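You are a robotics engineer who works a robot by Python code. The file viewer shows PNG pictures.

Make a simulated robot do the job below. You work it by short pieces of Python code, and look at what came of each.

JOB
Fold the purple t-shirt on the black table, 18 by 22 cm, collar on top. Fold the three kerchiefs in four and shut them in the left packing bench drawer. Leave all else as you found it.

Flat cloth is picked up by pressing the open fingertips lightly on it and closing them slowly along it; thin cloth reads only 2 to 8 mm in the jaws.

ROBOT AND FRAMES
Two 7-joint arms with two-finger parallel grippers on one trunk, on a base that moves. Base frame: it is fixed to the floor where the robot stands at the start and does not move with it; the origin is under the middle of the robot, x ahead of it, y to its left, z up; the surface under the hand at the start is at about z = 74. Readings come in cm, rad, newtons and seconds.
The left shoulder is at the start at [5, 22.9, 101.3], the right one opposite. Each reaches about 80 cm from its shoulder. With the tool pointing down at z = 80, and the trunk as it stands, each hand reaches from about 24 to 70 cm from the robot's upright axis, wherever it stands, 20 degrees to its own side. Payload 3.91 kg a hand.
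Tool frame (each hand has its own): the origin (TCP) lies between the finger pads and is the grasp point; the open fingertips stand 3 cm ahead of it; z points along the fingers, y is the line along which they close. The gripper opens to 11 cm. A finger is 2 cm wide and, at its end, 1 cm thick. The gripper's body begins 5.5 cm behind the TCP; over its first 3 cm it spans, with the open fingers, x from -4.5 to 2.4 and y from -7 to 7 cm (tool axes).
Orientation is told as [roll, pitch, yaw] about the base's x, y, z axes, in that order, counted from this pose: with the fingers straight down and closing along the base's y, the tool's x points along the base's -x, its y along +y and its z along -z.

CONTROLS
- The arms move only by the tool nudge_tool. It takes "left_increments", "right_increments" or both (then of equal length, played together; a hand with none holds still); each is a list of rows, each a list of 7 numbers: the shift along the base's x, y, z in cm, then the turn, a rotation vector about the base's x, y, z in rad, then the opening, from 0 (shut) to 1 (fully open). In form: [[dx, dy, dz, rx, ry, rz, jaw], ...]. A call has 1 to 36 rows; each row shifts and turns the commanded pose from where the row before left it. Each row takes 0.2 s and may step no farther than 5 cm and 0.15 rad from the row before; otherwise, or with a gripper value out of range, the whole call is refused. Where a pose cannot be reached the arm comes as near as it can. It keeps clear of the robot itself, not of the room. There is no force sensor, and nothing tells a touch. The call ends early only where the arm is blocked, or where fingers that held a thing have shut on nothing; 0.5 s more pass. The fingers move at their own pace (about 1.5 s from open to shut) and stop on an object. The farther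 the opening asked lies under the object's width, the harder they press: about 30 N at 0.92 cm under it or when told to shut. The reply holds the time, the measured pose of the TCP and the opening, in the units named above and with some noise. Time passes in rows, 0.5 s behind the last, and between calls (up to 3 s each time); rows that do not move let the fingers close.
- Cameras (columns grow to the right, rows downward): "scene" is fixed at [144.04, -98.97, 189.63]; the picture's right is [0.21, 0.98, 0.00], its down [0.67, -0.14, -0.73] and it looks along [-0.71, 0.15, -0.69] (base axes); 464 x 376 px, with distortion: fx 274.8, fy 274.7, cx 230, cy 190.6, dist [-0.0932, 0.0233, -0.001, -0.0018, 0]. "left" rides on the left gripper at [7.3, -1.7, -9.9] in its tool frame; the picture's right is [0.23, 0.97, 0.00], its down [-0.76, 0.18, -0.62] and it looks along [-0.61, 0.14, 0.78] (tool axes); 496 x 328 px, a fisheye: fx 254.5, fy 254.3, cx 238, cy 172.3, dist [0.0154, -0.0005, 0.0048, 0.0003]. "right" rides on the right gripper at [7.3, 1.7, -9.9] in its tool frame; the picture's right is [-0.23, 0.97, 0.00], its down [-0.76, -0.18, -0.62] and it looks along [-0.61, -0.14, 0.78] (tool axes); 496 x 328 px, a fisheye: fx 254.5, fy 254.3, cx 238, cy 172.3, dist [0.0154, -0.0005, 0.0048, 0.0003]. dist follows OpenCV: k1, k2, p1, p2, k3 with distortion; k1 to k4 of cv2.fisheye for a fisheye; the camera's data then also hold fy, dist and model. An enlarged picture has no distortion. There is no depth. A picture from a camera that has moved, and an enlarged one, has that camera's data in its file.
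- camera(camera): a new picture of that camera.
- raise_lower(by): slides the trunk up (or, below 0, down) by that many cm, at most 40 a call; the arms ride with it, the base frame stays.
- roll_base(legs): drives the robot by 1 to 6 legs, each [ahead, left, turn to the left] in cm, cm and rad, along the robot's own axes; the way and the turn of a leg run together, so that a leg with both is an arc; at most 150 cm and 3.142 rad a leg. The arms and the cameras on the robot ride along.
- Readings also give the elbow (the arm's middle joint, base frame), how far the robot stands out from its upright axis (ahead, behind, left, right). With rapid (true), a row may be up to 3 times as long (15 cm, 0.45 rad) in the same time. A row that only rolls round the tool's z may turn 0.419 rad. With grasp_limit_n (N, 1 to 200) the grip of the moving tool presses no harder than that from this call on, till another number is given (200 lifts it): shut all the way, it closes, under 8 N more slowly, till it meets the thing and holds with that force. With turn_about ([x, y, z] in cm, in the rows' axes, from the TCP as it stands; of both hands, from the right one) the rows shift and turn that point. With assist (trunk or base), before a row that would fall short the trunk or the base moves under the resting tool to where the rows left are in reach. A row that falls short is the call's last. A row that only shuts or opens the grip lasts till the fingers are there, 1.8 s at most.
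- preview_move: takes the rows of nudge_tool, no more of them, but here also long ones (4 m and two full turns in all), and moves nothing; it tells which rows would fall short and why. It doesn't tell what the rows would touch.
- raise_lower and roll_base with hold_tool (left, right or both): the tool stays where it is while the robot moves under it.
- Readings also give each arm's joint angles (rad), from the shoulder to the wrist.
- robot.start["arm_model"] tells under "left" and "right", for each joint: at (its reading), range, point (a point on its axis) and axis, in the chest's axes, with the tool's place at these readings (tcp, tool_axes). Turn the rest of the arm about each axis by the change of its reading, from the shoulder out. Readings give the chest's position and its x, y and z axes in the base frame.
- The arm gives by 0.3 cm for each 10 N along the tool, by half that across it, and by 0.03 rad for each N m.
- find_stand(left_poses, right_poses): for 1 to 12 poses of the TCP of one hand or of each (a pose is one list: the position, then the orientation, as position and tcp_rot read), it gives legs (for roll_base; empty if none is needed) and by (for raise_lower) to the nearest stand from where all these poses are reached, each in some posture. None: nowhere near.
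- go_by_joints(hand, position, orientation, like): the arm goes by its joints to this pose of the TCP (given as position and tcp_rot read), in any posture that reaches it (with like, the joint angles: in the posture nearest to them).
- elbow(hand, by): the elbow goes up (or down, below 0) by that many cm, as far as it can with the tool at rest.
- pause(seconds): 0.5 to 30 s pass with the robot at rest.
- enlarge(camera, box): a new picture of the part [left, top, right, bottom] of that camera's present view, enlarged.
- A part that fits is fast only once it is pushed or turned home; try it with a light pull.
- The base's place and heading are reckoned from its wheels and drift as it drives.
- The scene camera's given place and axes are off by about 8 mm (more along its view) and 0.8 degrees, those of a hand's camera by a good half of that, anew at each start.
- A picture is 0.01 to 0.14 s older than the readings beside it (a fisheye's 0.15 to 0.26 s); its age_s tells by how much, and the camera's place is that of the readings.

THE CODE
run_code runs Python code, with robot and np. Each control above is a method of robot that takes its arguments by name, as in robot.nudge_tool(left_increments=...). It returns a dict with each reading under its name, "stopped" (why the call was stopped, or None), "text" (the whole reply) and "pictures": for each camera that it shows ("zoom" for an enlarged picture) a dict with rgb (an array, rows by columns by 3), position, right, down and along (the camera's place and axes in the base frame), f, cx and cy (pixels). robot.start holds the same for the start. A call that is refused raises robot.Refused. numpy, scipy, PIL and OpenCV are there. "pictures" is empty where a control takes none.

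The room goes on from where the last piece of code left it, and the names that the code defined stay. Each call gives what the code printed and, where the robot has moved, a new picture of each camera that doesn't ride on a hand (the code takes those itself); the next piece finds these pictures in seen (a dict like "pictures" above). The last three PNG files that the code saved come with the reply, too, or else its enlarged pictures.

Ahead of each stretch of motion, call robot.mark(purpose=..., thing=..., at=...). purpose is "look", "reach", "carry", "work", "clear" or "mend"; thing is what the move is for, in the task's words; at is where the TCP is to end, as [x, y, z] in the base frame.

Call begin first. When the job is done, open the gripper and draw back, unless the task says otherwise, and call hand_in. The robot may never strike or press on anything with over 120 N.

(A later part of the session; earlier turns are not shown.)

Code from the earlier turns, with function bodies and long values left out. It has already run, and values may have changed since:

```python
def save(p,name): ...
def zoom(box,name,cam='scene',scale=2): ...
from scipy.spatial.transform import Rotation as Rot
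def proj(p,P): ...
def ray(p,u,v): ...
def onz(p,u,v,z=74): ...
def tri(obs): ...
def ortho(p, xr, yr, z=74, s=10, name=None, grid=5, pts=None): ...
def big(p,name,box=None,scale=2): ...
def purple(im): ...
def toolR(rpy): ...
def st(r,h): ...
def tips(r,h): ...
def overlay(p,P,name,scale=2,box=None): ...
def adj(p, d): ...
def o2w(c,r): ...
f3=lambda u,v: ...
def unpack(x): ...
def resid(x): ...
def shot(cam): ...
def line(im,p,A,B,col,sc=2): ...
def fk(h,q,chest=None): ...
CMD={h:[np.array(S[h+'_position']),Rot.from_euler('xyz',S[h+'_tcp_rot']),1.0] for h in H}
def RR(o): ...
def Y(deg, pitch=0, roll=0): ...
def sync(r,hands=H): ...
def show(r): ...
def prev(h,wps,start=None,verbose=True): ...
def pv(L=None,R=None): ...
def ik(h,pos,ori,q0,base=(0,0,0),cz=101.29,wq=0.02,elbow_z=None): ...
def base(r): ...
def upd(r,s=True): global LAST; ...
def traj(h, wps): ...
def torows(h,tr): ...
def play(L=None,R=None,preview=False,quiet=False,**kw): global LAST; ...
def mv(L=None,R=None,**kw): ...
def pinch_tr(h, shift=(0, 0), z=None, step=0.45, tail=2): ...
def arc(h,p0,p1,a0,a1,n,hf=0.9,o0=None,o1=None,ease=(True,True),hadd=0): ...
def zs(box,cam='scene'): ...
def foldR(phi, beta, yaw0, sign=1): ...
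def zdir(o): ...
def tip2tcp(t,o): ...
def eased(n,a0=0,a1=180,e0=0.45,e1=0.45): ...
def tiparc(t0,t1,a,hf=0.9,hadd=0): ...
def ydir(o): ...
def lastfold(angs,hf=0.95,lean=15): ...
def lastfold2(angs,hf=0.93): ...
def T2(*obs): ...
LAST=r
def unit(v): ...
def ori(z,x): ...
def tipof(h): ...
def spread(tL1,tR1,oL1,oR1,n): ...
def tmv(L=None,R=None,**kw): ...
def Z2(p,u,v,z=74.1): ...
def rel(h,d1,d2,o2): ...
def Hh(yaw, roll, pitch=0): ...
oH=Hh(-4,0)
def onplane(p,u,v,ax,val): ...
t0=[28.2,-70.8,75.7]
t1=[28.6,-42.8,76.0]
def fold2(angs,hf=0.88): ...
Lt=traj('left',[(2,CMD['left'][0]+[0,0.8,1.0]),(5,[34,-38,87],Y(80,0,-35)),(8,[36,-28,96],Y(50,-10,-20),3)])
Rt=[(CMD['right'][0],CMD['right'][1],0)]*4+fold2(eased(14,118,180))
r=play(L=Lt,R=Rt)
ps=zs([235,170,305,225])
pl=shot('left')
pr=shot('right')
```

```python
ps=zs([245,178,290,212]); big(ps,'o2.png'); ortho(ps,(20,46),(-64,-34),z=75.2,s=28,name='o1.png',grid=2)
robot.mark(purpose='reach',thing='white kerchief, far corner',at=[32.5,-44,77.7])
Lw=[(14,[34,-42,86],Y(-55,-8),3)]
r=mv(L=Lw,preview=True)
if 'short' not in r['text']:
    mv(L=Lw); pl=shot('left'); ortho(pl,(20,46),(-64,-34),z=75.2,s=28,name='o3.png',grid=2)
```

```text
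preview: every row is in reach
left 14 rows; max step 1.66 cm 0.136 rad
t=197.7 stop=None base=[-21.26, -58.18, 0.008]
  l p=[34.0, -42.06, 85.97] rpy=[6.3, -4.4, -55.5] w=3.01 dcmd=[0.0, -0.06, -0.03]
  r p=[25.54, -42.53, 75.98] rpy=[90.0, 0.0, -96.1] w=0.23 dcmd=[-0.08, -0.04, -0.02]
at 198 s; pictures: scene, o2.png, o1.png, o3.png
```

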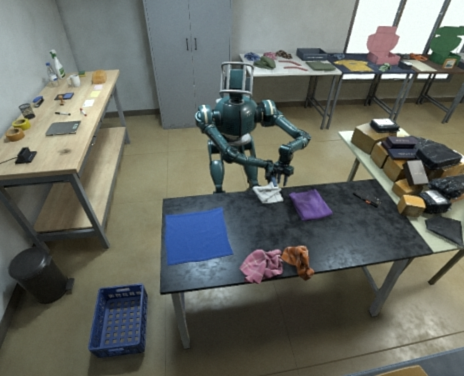

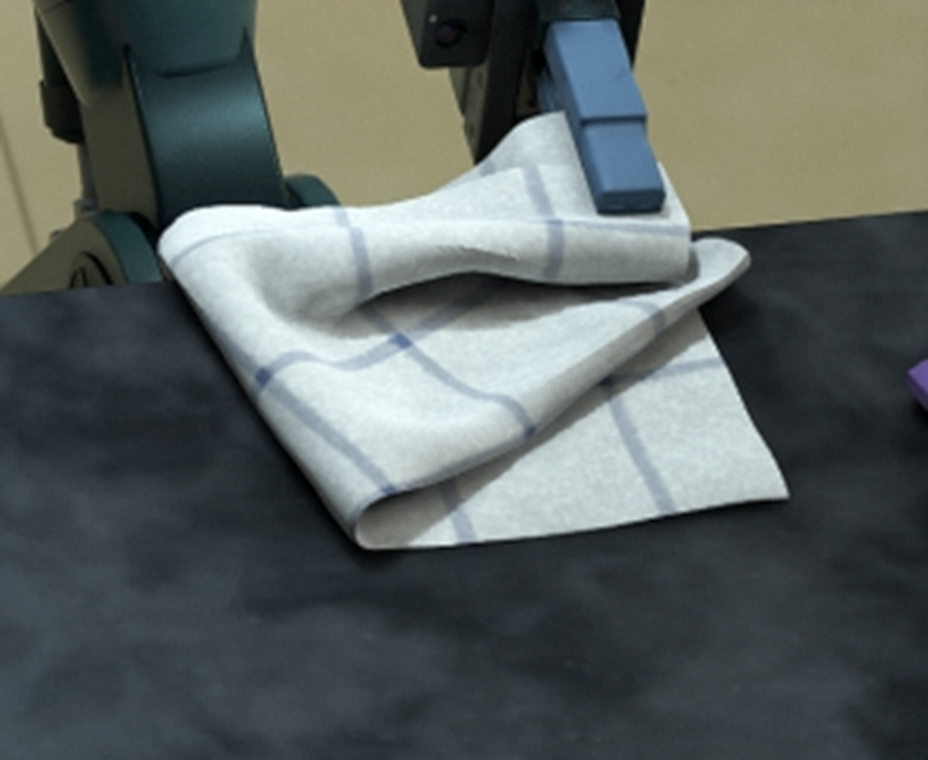

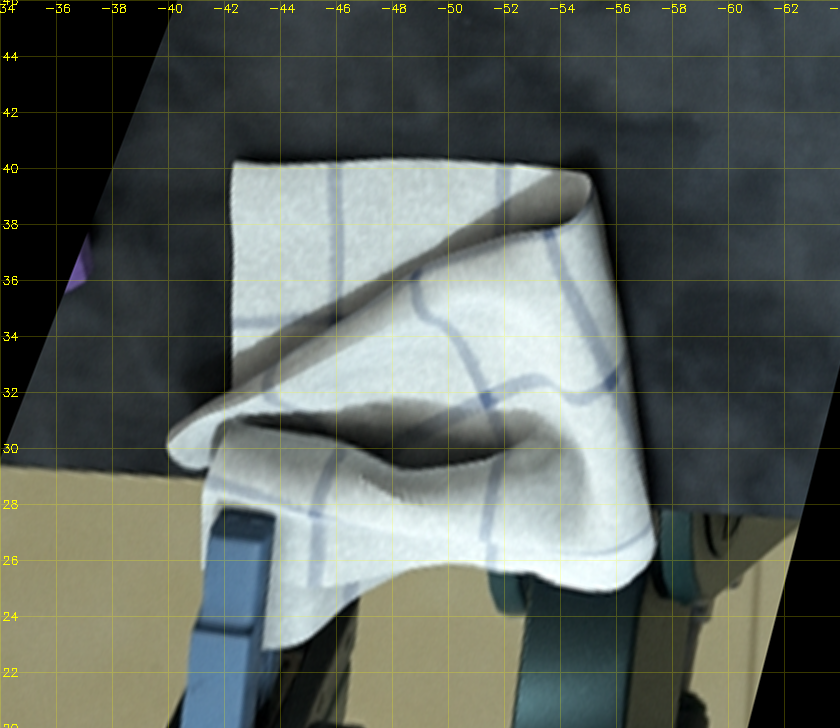

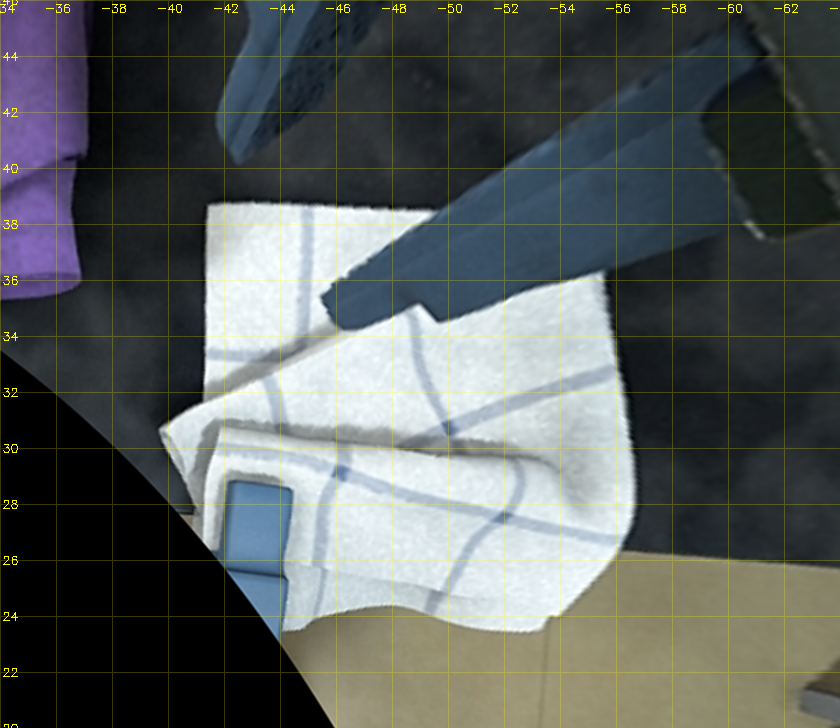

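```python
tmv(L=[(4,[32.95,-44.5,78],Y(-60),2.6),(3,[32.95,-44.5,74.75],Y(-60),2.6)])
play(L=pinch_tr('left',(0,0),step=0.7,tail=1))
zl=zs([150,50,330,200],'left'); big(zl,'o1.png')
robot.mark(purpose='work',thing='white kerchief, draw the far corner into place',at=[38.7,-46.6,78.3])
tmv(L=[(4,[34.5,-46.3,77.5],Y(-70)),(5,[38.3,-48.3,78.5],Y(-88)),(4,[38.9,-46.8,75.6],Y(-92))])
ps=zs([245,178,290,212]); big(ps,'o2.png'); pl=shot('left'); ortho(pl,(20,46),(-64,-34),z=74.8,s=28,name='o3.png',grid=2)
```

```text
t=199.6 stop=None base=[-21.26, -58.18, 0.008]
  l p=[32.91, -44.51, 77.68] rpy=[-0.1, 0.1, -59.9] w=2.71 dcmd=[-0.04, -0.01, -0.07]
  r p=[25.54, -42.53, 75.98] rpy=[90.0, 0.0, -96.1] w=0.23 dcmd=[-0.08, -0.04, -0.02]
t=200.9 stop=None base=[-21.26, -58.18, 0.008]
  l p=[32.89, -44.52, 77.69] rpy=[-0.1, 0.1, -59.9] w=0.18 dcmd=[-0.06, -0.02, -0.06]
  r p=[25.54, -42.53, 75.98] rpy=[90.0, 0.0, -96.1] w=0.23 dcmd=[-0.08, -0.04, -0.02]
t=203.9 stop=None base=[-21.26, -58.18, 0.008]
  l p=[38.86, -46.75, 78.59] rpy=[-0.2, 0.0, -91.8] w=0.18 dcmd=[-0.04, 0.05, -0.01]
  r p=[25.54, -42.53, 75.97] rpy=[89.9, 0.0, -96.1] w=0.23 dcmd=[-0.08, -0.04, -0.03]
at 204 s; pictures: scene, o1.png, o2.png, o3.png
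```

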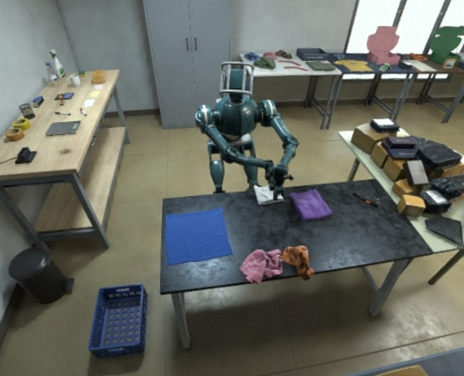

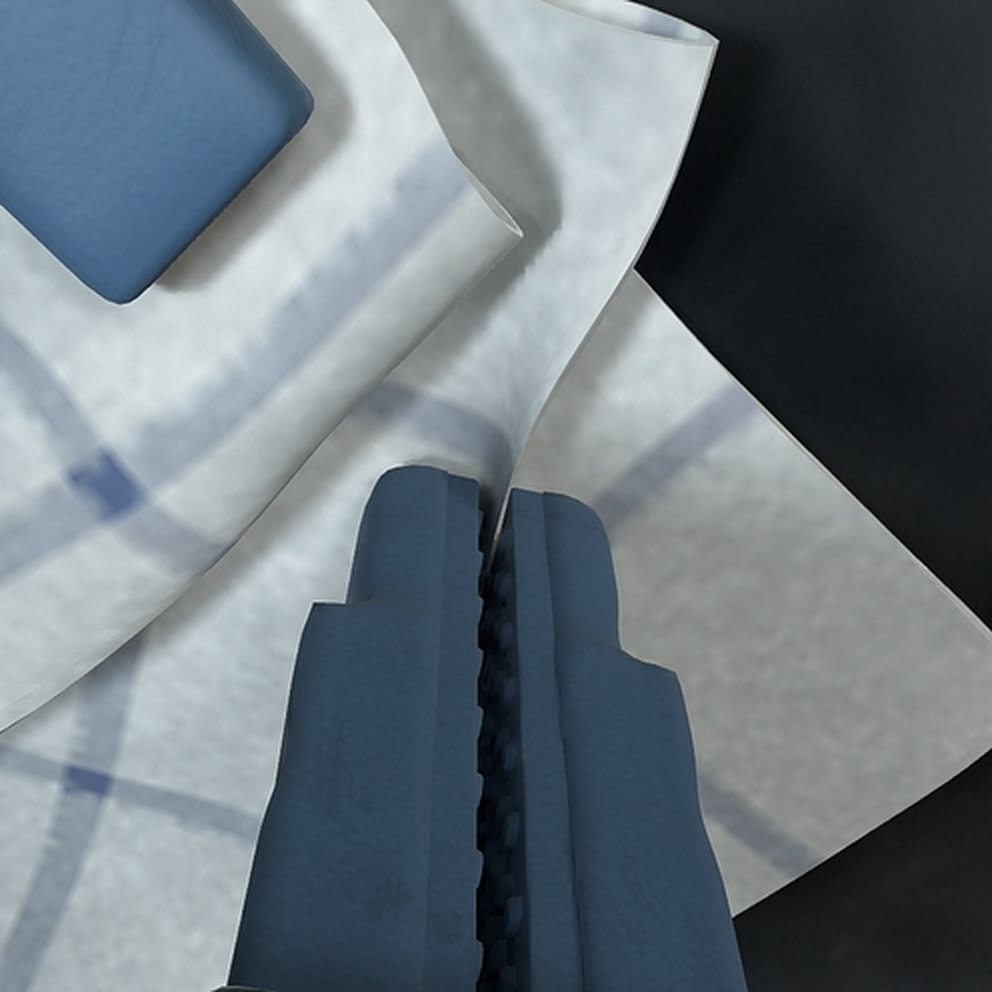

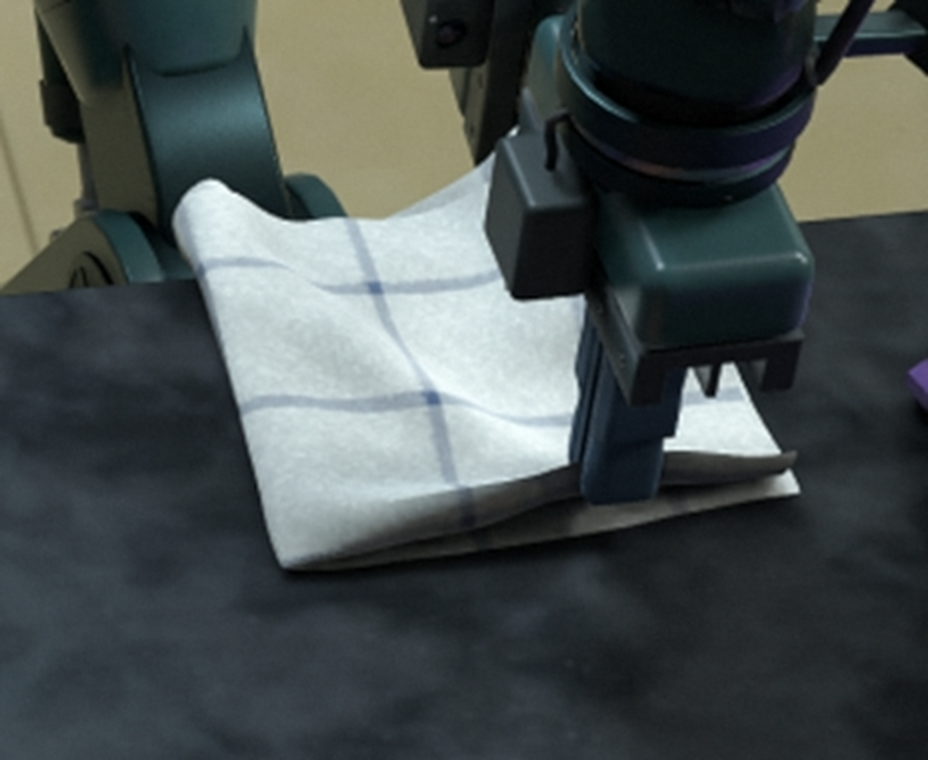

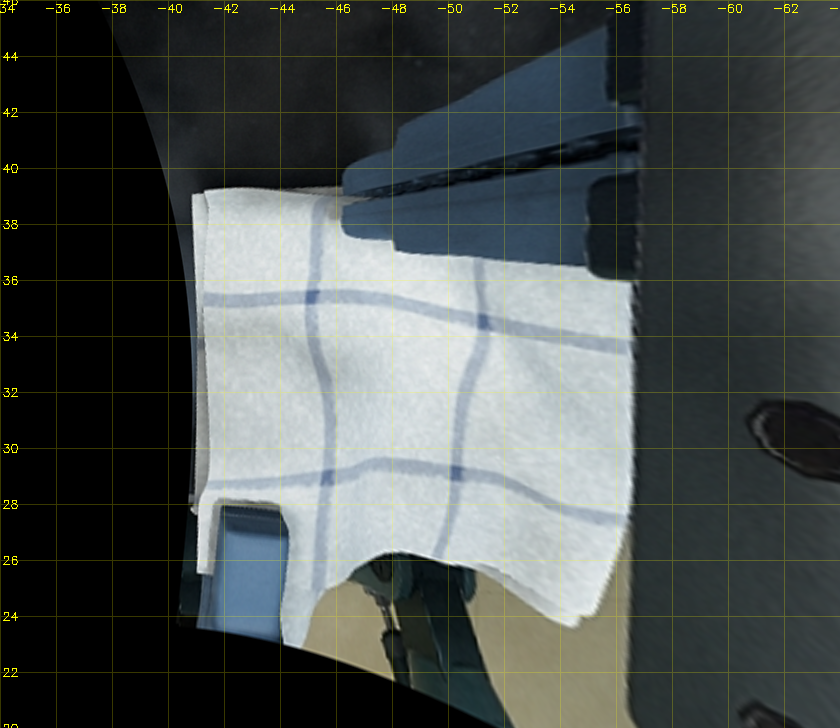

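```python
o180=CMD['right'][1]
robot.mark(purpose='reach',thing='white kerchief, all four layers at the table edge',at=[22.5,-49,74.5])
Rw=[(2,[28.6,-42.8,76.65],o180,1.6),(5,[20.5,-42.3,76.6],o180,1.8)]
Lw=[(3,[38.1,-46.8,75.2],Y(-92),0)]
r=tmv(L=Lw,R=Rw,preview=True)
if 'short' not in r['text']:
    tmv(L=Lw,R=Rw)
p0=tipof('right'); p1=np.array([19.5,-49,73.0]); Rt=[]
for s in eased(24,0,1,0.8,0.8):
    o=Hh(-6+2*s,-180*(1-s)); Rt.append((tip2tcp(p0+(p1-p0)*s,o),o,(1.8+4.8*s)/11))
Lt=traj('left',[(3,[38.3,-46.8,78.2],None,2.2),(3,[38,-47,81.5]),(4,[34.3,-49,81],Y(-94),3),(4,[34,-49.2,77.6])])
r=play(L=Lt,R=Rt,preview=True)
```

```text
preview: every row is in reach
left 7 rows; max step 0.39 cm 0.000 rad
right 7 rows; max step 2.20 cm 0.000 rad
t=206.3 stop=None base=[-21.26, -58.18, 0.008]
  l p=[38.04, -46.8, 78.21] rpy=[-0.2, 0.0, -92.2] w=0.18 dcmd=[-0.06, 0.0, 0.01]
  r p=[17.39, -42.06, 76.56] rpy=[89.8, 0.0, -96.2] w=1.61 dcmd=[-0.13, -0.07, -0.04]
preview: every row is in reach
left 24 rows; max step 1.59 cm 0.009 rad
right 24 rows; max step 0.36 cm 0.144 rad
at 207 s; pictures: scene
```

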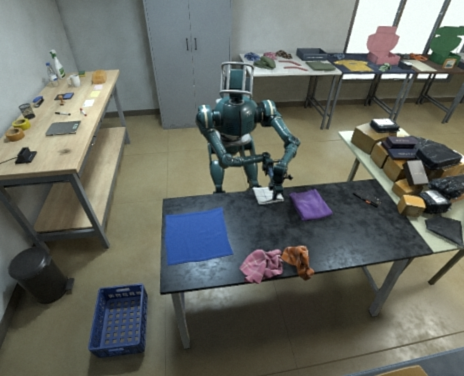

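```python
r=play(L=Lt,R=Rt); print(r['right_joint angles'])
ps=zs([245,178,290,212]); big(ps,'o2.png'); pl=shot('left'); ortho(pl,(20,46),(-64,-34),z=74.8,s=28,name='o3.png',grid=2); zr=zs([150,20,350,240],'right'); big(zr,'o1.png')
```

```text
t=211.9 stop=None base=[-21.26, -58.18, 0.008]
  l p=[33.92, -49.15, 77.6] rpy=[0.1, 0.1, -93.9] w=3.04 dcmd=[-0.08, 0.05, 0.0]
  r p=[16.42, -48.77, 72.97] rpy=[-89.8, -0.1, 85.8] w=6.62 dcmd=[-0.09, 0.02, -0.03]
[0.326, -0.054, -1.44, 1.564, -1.248, -1.539, -0.086]
at 212 s; pictures: scene, o2.png, o3.png, o1.png
```

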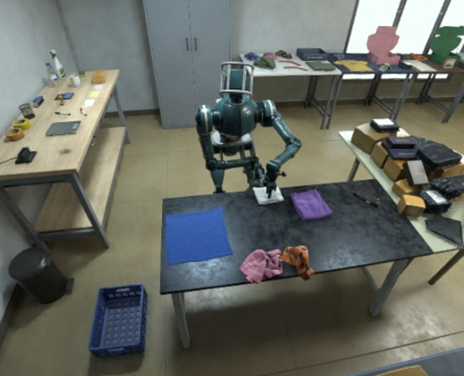

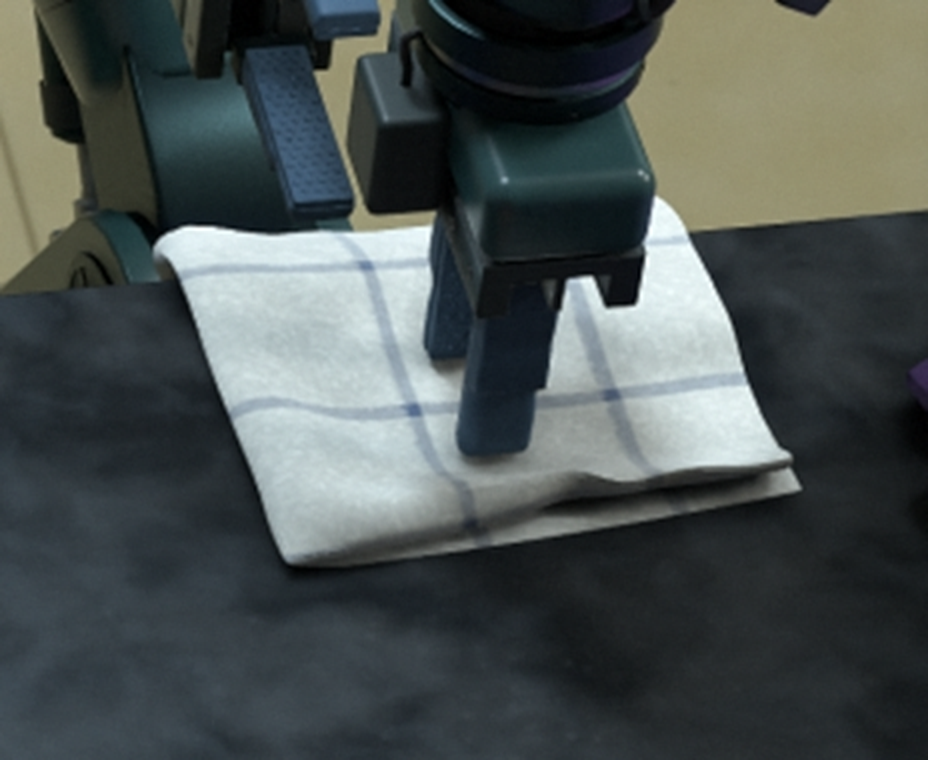

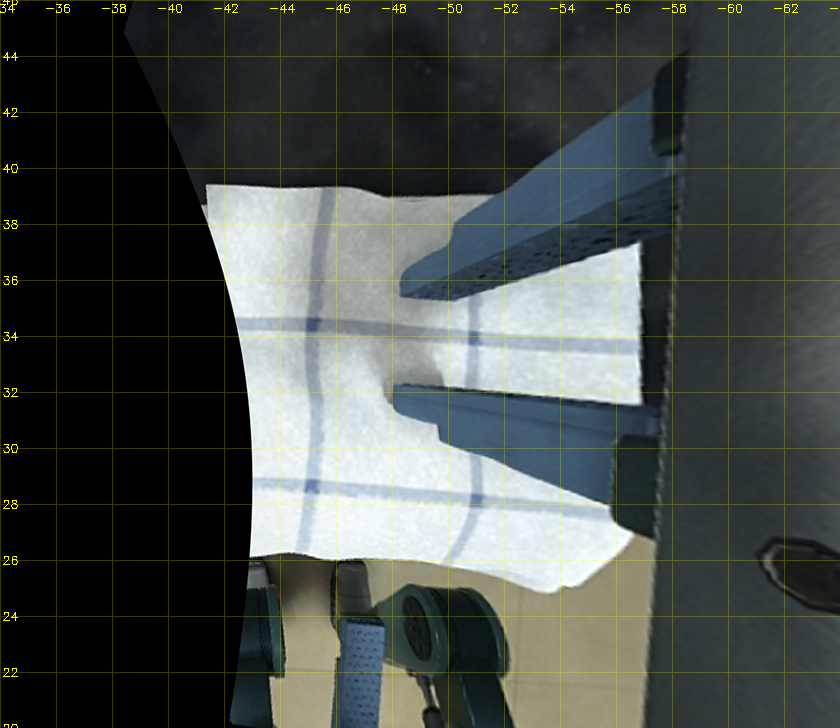

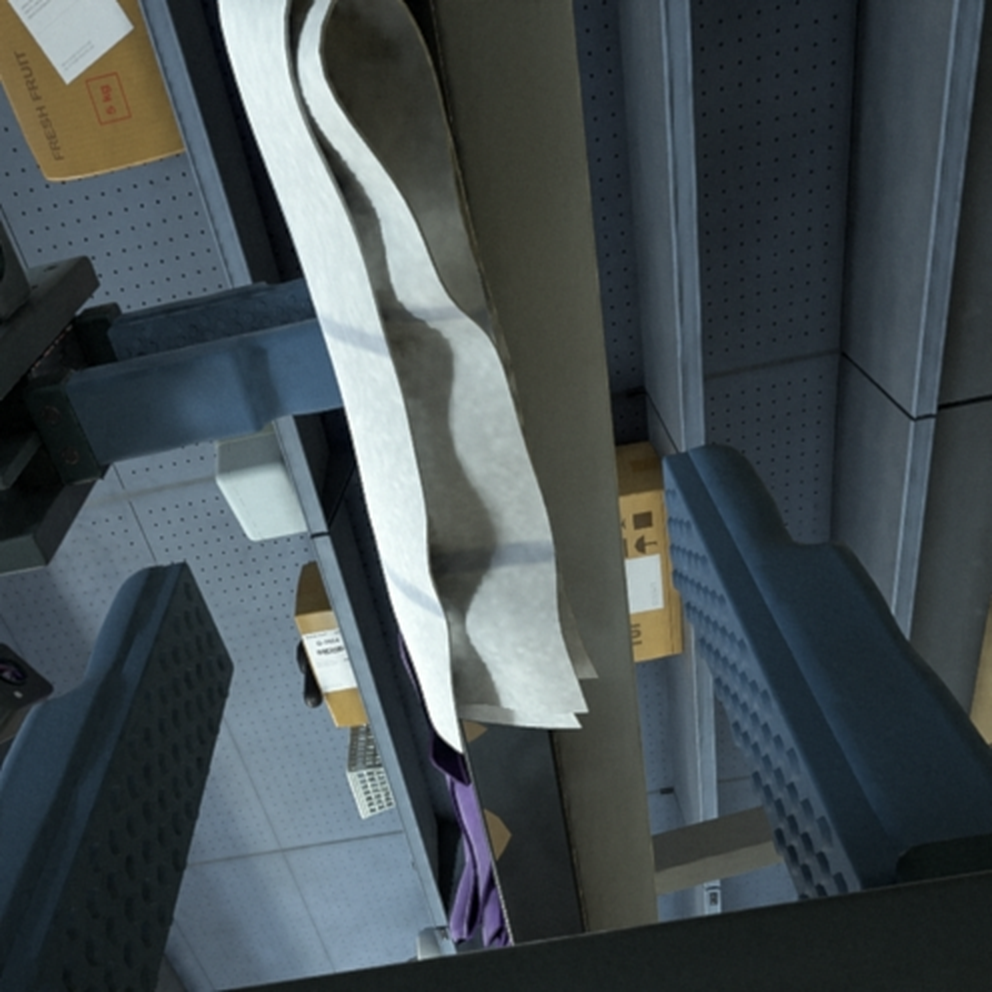

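```python
yy=-48.8; xe=27.4
Rw=[(5,[xe+1.3,yy,73.0],oH,6.6),(3,[xe-0.55,yy,74.1],oH,5.2),(3,[xe-1.3,yy,74.9],oH,3.4),(3,[xe-0.6,yy,75.1],oH,2.4)]
r=tmv(R=Rw,preview=True)
if 'short' not in r['text']:
    r=tmv(R=Rw,L=[(3,[34,-49.2,74.4],Y(-94))])
    zr=zs([170,50,330,200],'right'); big(zr,'o1.png'); ps=zs([245,178,290,212]); big(ps,'o2.png')
```

```text
preview: every row is in reach
right 14 rows; max step 2.48 cm 0.000 rad
t=215.0 stop=None base=[-21.26, -58.18, 0.008]
  l p=[33.88, -49.15, 77.4] rpy=[0.1, 0.1, -93.9] w=3.04 dcmd=[-0.12, 0.05, 0.0]
  r p=[23.75, -48.66, 75.1] rpy=[-89.8, 0.2, 86.1] w=2.44 dcmd=[-0.06, -0.07, -0.0]
at 215 s; pictures: scene, o1.png, o2.png
```

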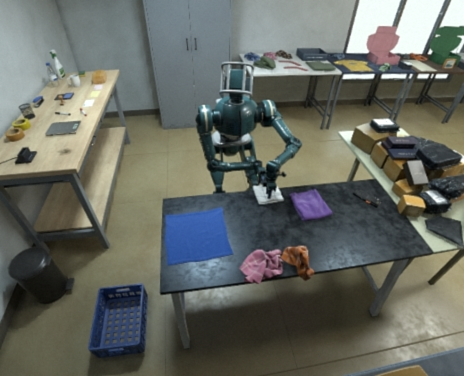

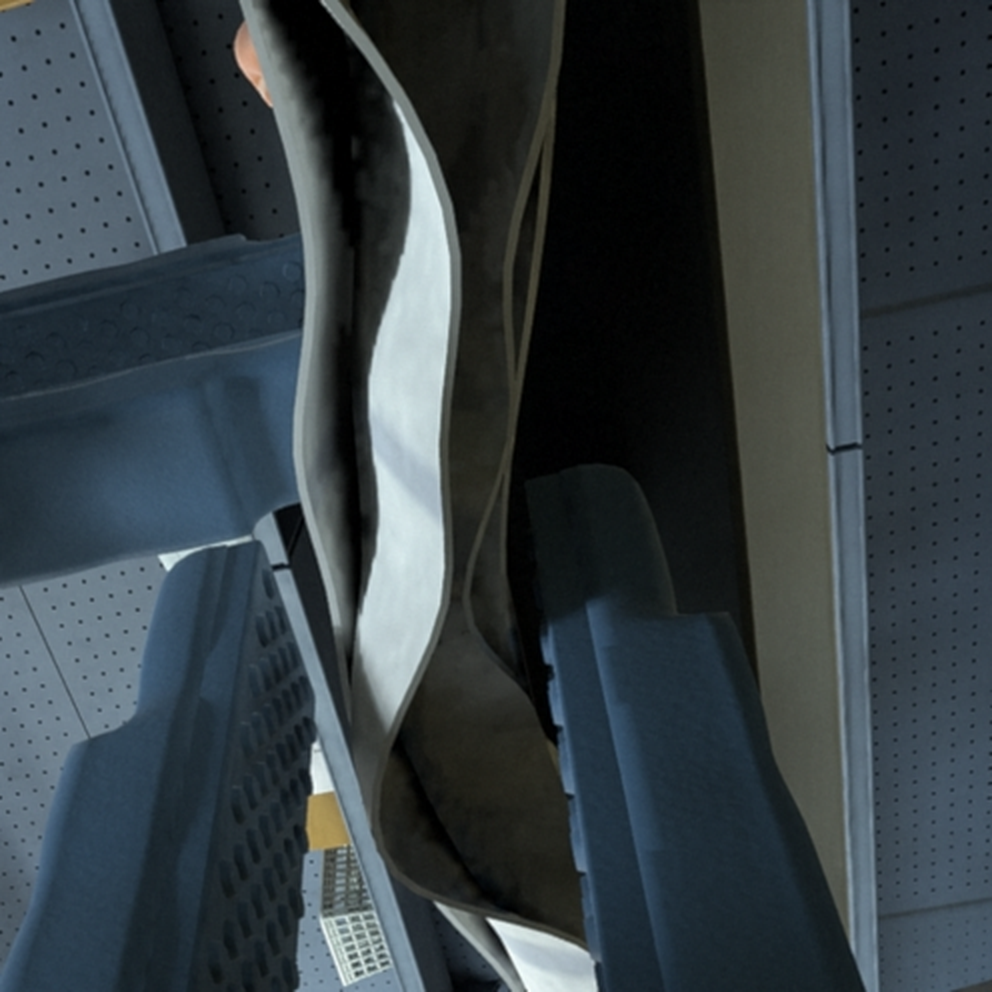

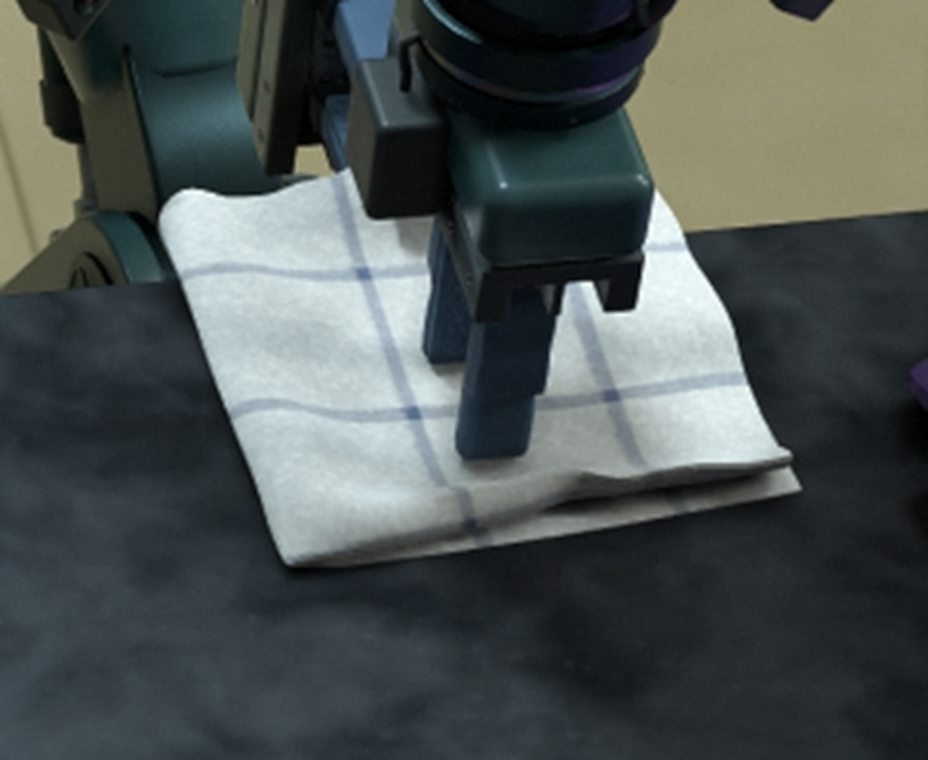

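```python
tmv(R=[(2,[xe-0.6,yy,74.7],oH,1.3),(1,[xe-0.6,yy,74.35],oH,0),(1,[xe-0.6,yy,74.35],oH,0)])
pb=zs([0,50,150,260]); big(pb,'o1.png'); pb2=zs([60,120,120,200]); big(pb2,'o2.png')
pf=zs([0,60,300,376]); ortho(pf,(-170,130),(-260,-20),z=0,s=3,name='o3.png',grid=20)
```

```text
t=216.0 stop=None base=[-21.26, -58.18, 0.008]
  l p=[33.88, -49.15, 77.4] rpy=[0.1, 0.1, -93.9] w=3.04 dcmd=[-0.12, 0.05, 0.0]
  r p=[23.68, -48.63, 74.36] rpy=[-89.8, 0.1, 86.1] w=0.37 dcmd=[-0.13, -0.04, 0.01]
at 217 s; pictures: scene, o1.png, o2.png, o3.png
```

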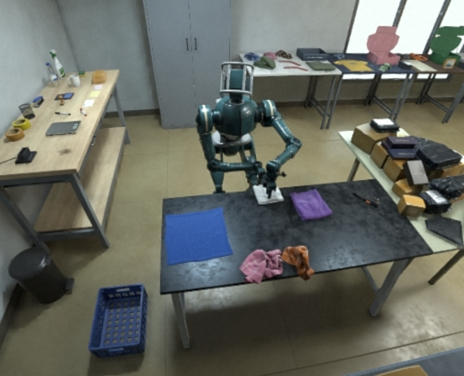

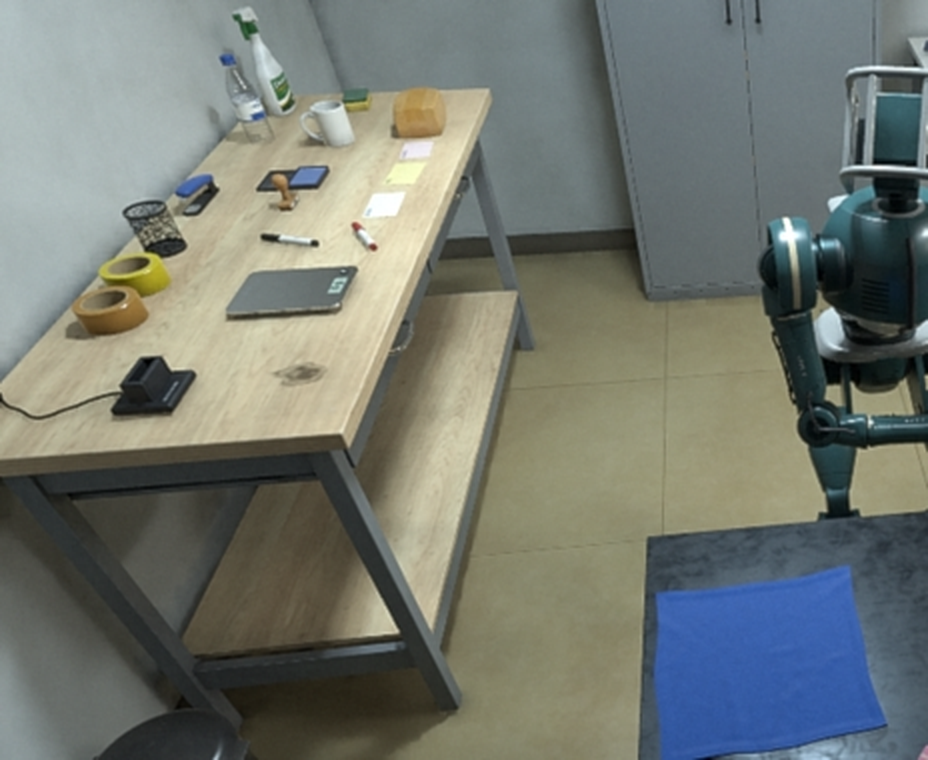

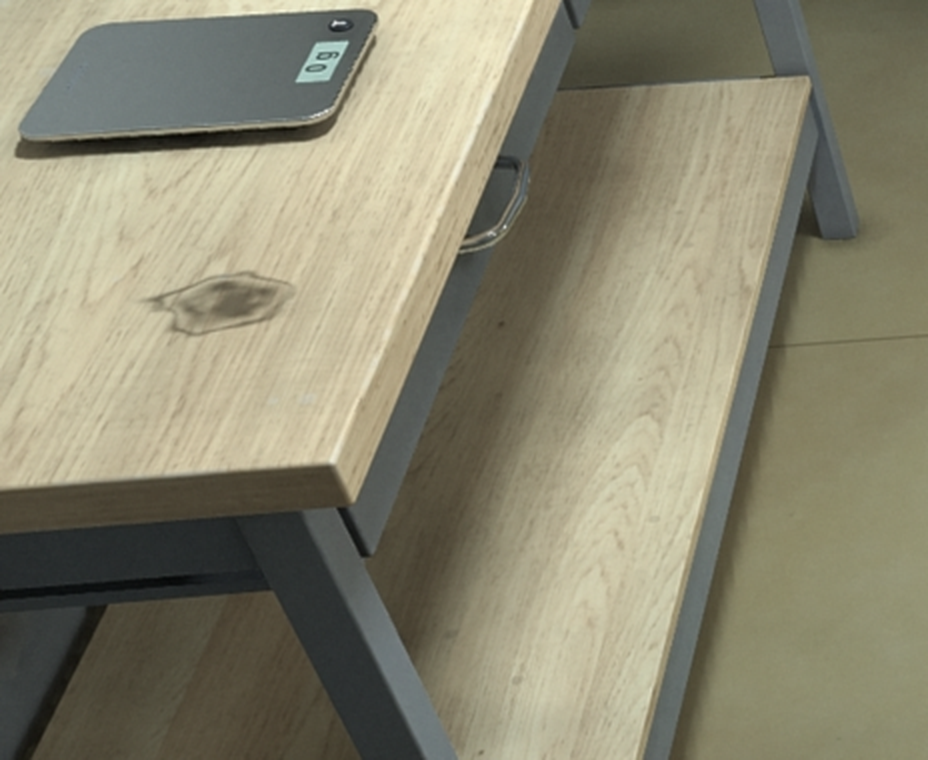

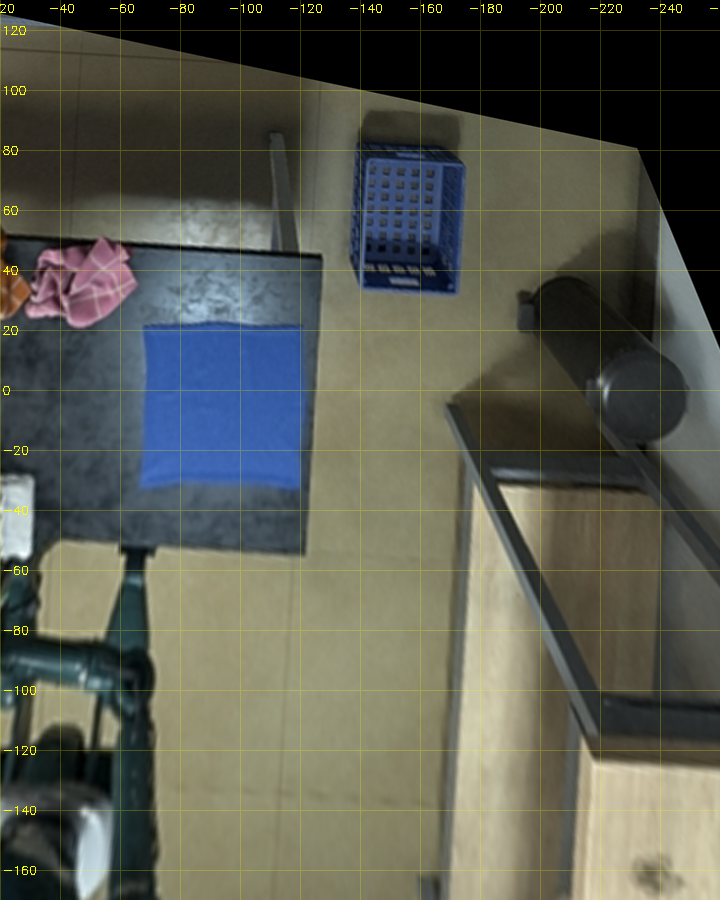

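```python
f1=Z2(pb,460,706,0); f2=Z2(pb,534,348,0)
for z in (80,82,84,86,88,90): print(z,onz(pb2,335/2,465/2,z).round(1),onz(pb,490/2,90/2,z).round(1),onz(pb2,333/2,512/2,z-3.5).round(1))
dirb=unit(f1-f2); nb=np.array([-dirb[1],dirb[0],0]); print(dirb,nb,np.degrees(np.arctan2(dirb[1],dirb[0])))
def onfront(p,u,v,off):
    d=ray(p,u/2,v/2); o=p['position']; X=o+d*((f1+nb*off-o)@nb)/(d@nb); print(off,X.round(1)); return X
for off in (1.5,2.5):
    for u,v in ((373,555),(352,508),(580,28)): onfront(pb2,u,v,off)
for off in (4.5,5.5,6.5):
    for u,v in ((524,170),(500,232)): onfront(pb2,u,v,off)
```

```text
[  -4.82 -167.89    0.  ]
[-162.57 -158.69    0.  ]
80 [ -10.  -166.9   80. ] [-194.  -155.5   80. ] [  -9.3 -168.2   76.5]
82 [  -7.1 -165.7   82. ] [-187.8 -154.5   82. ] [  -6.6 -166.9   78.5]
84 [  -4.3 -164.4   84. ] [-181.7 -153.4   84. ] [  -3.9 -165.7   80.5]
86 [  -1.5 -163.2   86. ] [-175.5 -152.4   86. ] [  -1.2 -164.5   82.5]
88 [   1.3 -161.9   88. ] [-169.4 -151.4   88. ] [   1.5 -163.3   84.5]
90 [   4.1 -160.7   90. ] [-163.2 -150.3   90. ] [   4.3 -162.    86.5]
[ 0.998 -0.058  0.   ] [0.058 0.998 0.   ] -3.337973790752971
1.5 [  -7.6 -166.2   73.7]
1.5 [  -7.8 -166.2   77.7]
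1.5 [ -83.1 -161.8   73.5]
2.5 [  -5.6 -165.3   75.2]
2.5 [  -5.8 -165.3   79.2]
2.5 [ -80.2 -161.    75. ]
4.5 [ -50.6 -160.7   78.1]
4.5 [ -41.4 -161.2   78.1]
5.5 [ -47.9 -159.9   79.7]
5.5 [ -38.9 -160.4   79.6]
6.5 [ -45.2 -159.    81.2]
6.5 [ -36.3 -159.5   81.2]
at 217 s; pictures: none, as the robot has not moved
```

```python
robot.mark(purpose='carry',thing='white kerchief, to the packing bench',at=[-78,-135,100])
Lw=[(3,[34,-47,81],Y(-92),3),(6,[35,-36,91],Y(-90,-35),4),(10,[31,-38,90],Y(-90,-80),5)]
Rw=[(4,[xe-0.6,yy,74.35],oH),(5,[28,-50,82],Hh(-4,0,22)),(5,[28,-58,93],Hh(-2,0,52)),(5,[24,-70,100],Hh(0,0,80))]
r=tmv(L=Lw,R=Rw,preview=True)
if 'short' not in r['text']:
    r=tmv(L=Lw,R=Rw); print(r['left_joint angles'],r['right_joint angles'])
    ps=zs([205,130,285,205]); big(ps,'o1.png'); pr=shot('right'); big(pr,'o2.png')
```

```text
preview: right hand would fall short: row 13, 14, 15, 16, 17, 18, 19 (row 13: the arm would meet the robot's body; short by 1.4 cm and 0.052 rad; another posture of the arm reaches the last pose; with assist the robot looks for a place from which the rows are in reach)
left 19 rows; max step 3.22 cm 0.102 rad
right 19 rows; max step 3.51 cm 0.105 rad
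at 217 s; pictures: scene
```

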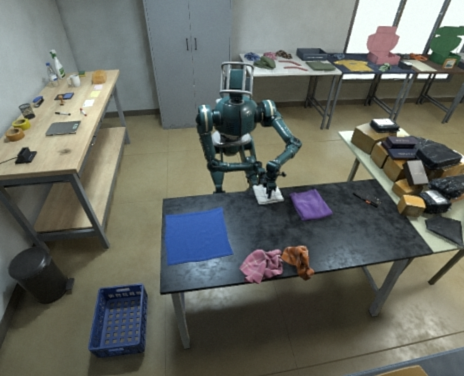

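```python
Rw=[(4,[xe-0.6,yy,74.35],oH),(5,[29,-52,82],Hh(-2,0,15)),(5,[30,-65,92],Hh(8,0,40)),(5,[26,-76,98],Hh(5,0,72))]
r=tmv(L=Lw,R=Rw,preview=True)
if 'short' not in r['text']:
    r=tmv(L=Lw,R=Rw); print(r['left_joint angles'],r['right_joint angles'],r['left_elbow'],r['right_elbow'])
    ps=zs([195,130,275,205]); big(ps,'o1.png'); pr=shot('right'); big(pr,'o2.png')
```

```text
preview: every row is in reach
left 19 rows; max step 3.22 cm 0.102 rad
right 19 rows; max step 3.99 cm 0.112 rad
t=221.2 stop=None base=[-21.26, -58.18, 0.008]
  l p=[27.97, -38.01, 90.5] rpy=[79.8, 0.0, -90.0] w=5.04 dcmd=[-0.08, -0.01, -0.02]
  r p=[24.97, -76.12, 100.85] rpy=[-18.0, -0.1, 94.7] w=0.35 dcmd=[-0.11, -0.04, -0.0]
[1.038, 1.011, -1.297, 2.351, -0.124, -1.304, -0.113] [1.536, 0.681, -0.93, 1.854, 1.419, -2.012, -0.592] [-0.99, -9.79, 92.7] [8.79, -99.0, 101.69]
at 222 s; pictures: scene, o1.png, o2.png
```

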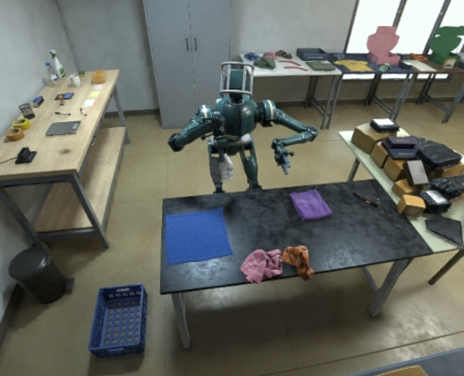

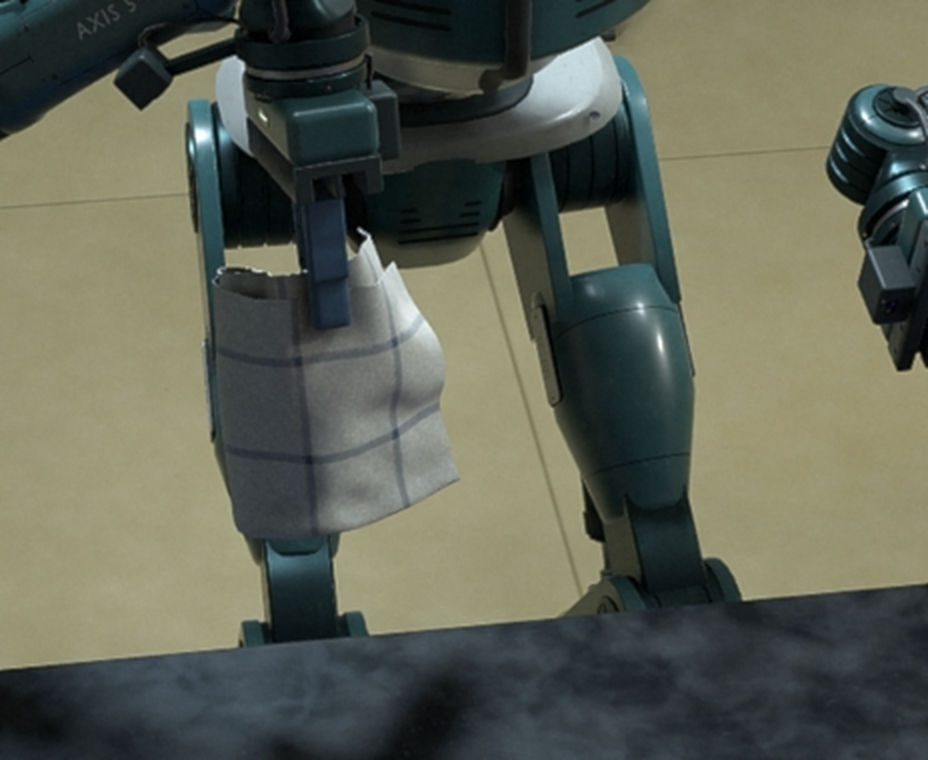

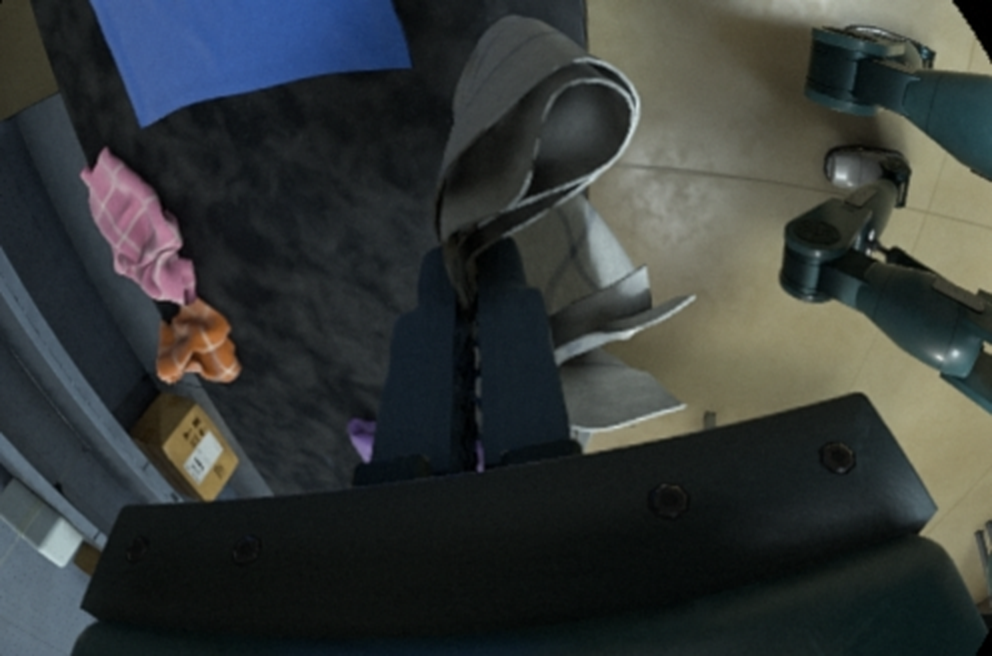

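```python
def leg_to(x,y,th,B=None):
    B=base(LAST) if B is None else B; d=Rot.from_euler('z',-B[2]).apply([x-B[0],y-B[1],0]); dt=(th-B[2]+np.pi)%(2*np.pi)-np.pi
    k=np.sinc(dt/2/np.pi); v=Rot.from_euler('z',-dt/2).apply(d)/k; return [float(v[0]),float(v[1]),float(dt)]
TH=np.radians(-93.4)
lg=leg_to(-57,-91,TH); print(lg)
r=upd(robot.roll_base(legs=[[v/2 for v in lg]]))
```

```text
[-0.9190901009902599, -54.397813687360866, -1.6381375213627039]
t=224.8 stop=None base=[-32.2, -81.55, -0.833]
  l p=[15.75, -104.83, 90.53] rpy=[79.7, 0.0, -137.8] w=5.04 dcmd=[0.0, 0.0, 0.0]
  r p=[-14.49, -128.18, 100.81] rpy=[-18.1, -0.1, 46.9] w=0.35 dcmd=[0.0, 0.0, 0.0]
at 225 s; pictures: scene
```

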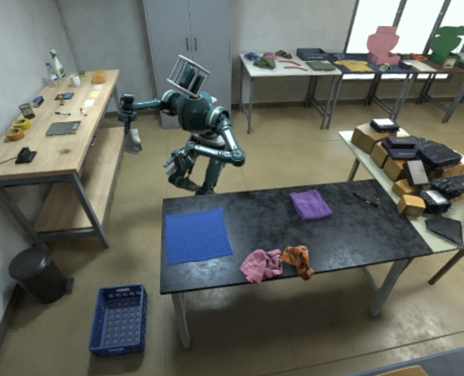

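```python
r=upd(robot.roll_base(legs=[leg_to(-57,-91,TH)]))
pl=shot('left'); big(pl,'o1.png'); ps=zs([60,90,200,210]); overlay(ps,np.vstack([tips(LAST,'left'),tips(LAST,'right')]),'o2.png',2); pr=shot('right'); big(pr,'o3.png')
```

```text
t=228.8 stop=None base=[-56.99, -91.01, -1.625]
  l p=[-39.92, -141.65, 90.57] rpy=[79.7, 0.1, 176.6] w=5.04 dcmd=[0.0, 0.0, 0.0]
  r p=[-77.76, -136.35, 100.82] rpy=[-18.1, -0.2, 1.3] w=0.35 dcmd=[0.0, 0.0, 0.0]
at 230 s; pictures: scene, o1.png, o2.png, o3.png
```

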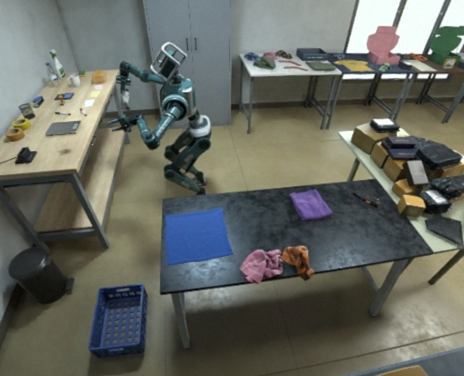

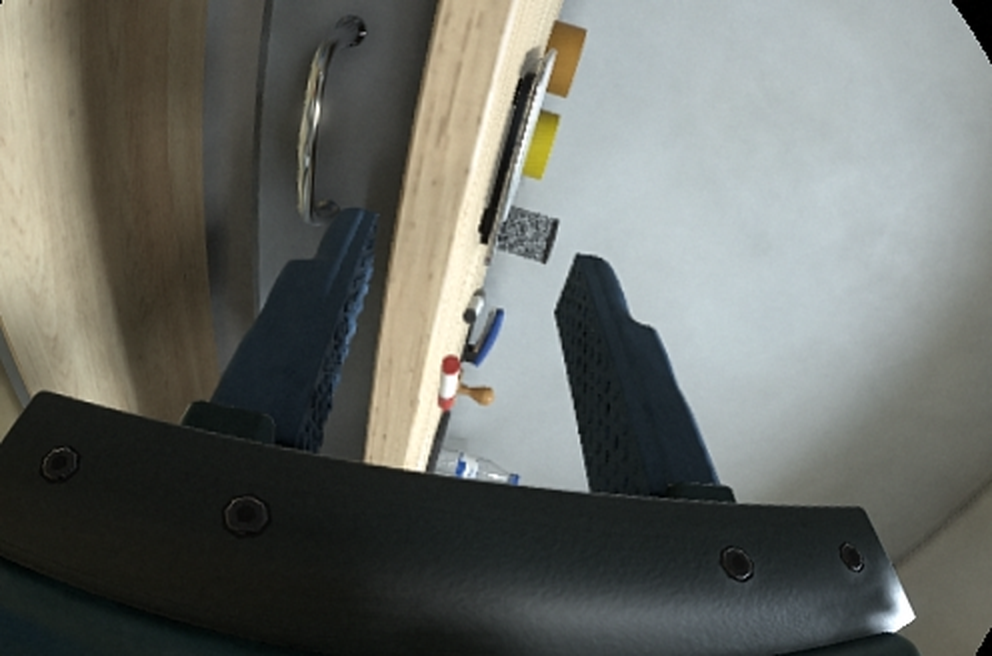

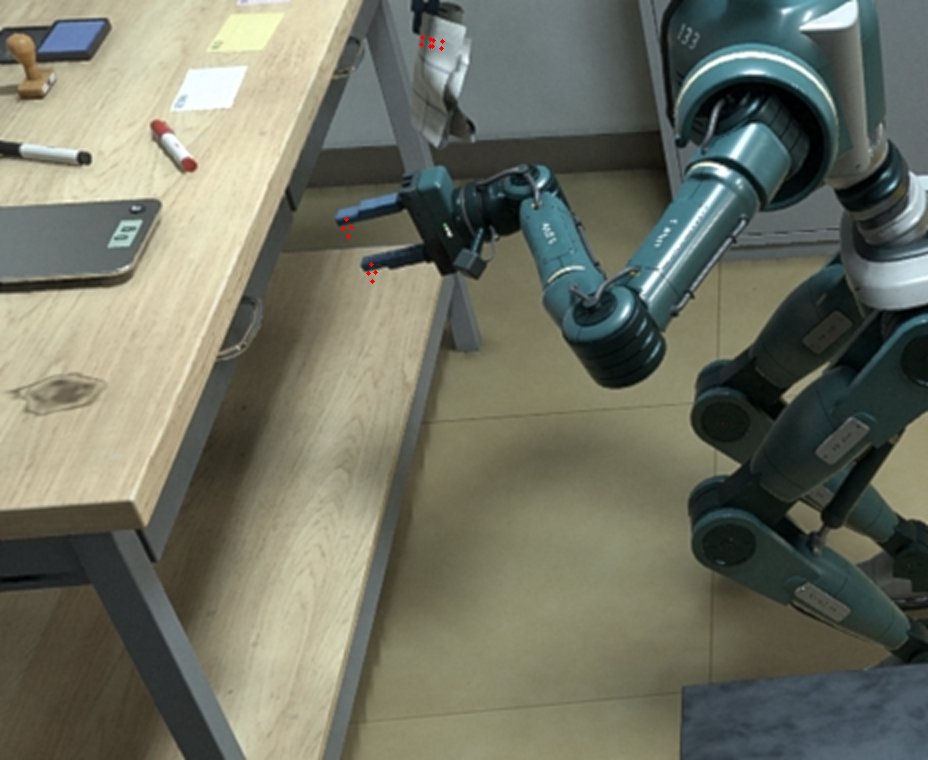

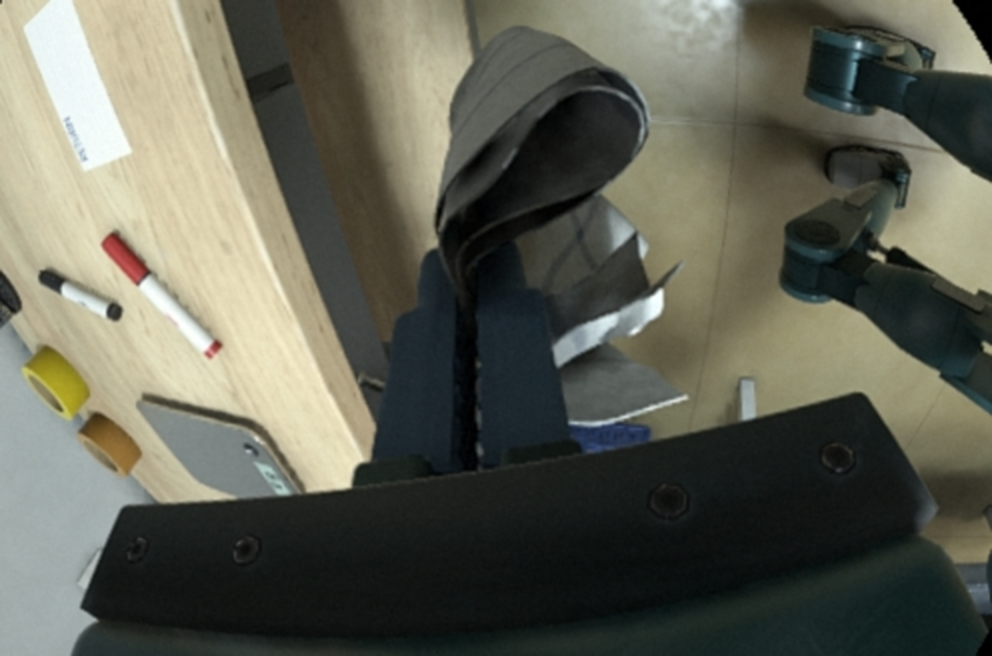

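```python
zl=zs([120,0,240,130],'left'); big(zl,'o1.png'); zr=zs([150,165,215,215],'right'); big(zr,'o2.png'); zk=zs([205,0,365,225],'right'); big(zk,'o3.png')
for u,v in ((195,0),(285,260),(365,440)): Z2(pr,u,v,86)
T2((pl,450,357),(pr,110,240)); T2((pl,445,408),(pr,215,352))
```

```text
[ -89.29 -155.54   86.  ]
[ -71.13 -156.6    86.  ]
[ -51.64 -157.71   86.  ]
[ -74.76 -177.88   86.91] [0.9 0.9]
[ -66.34 -163.31   89.94] [0.64 0.64]
at 230 s; pictures: o1.png, o2.png, o3.png
```

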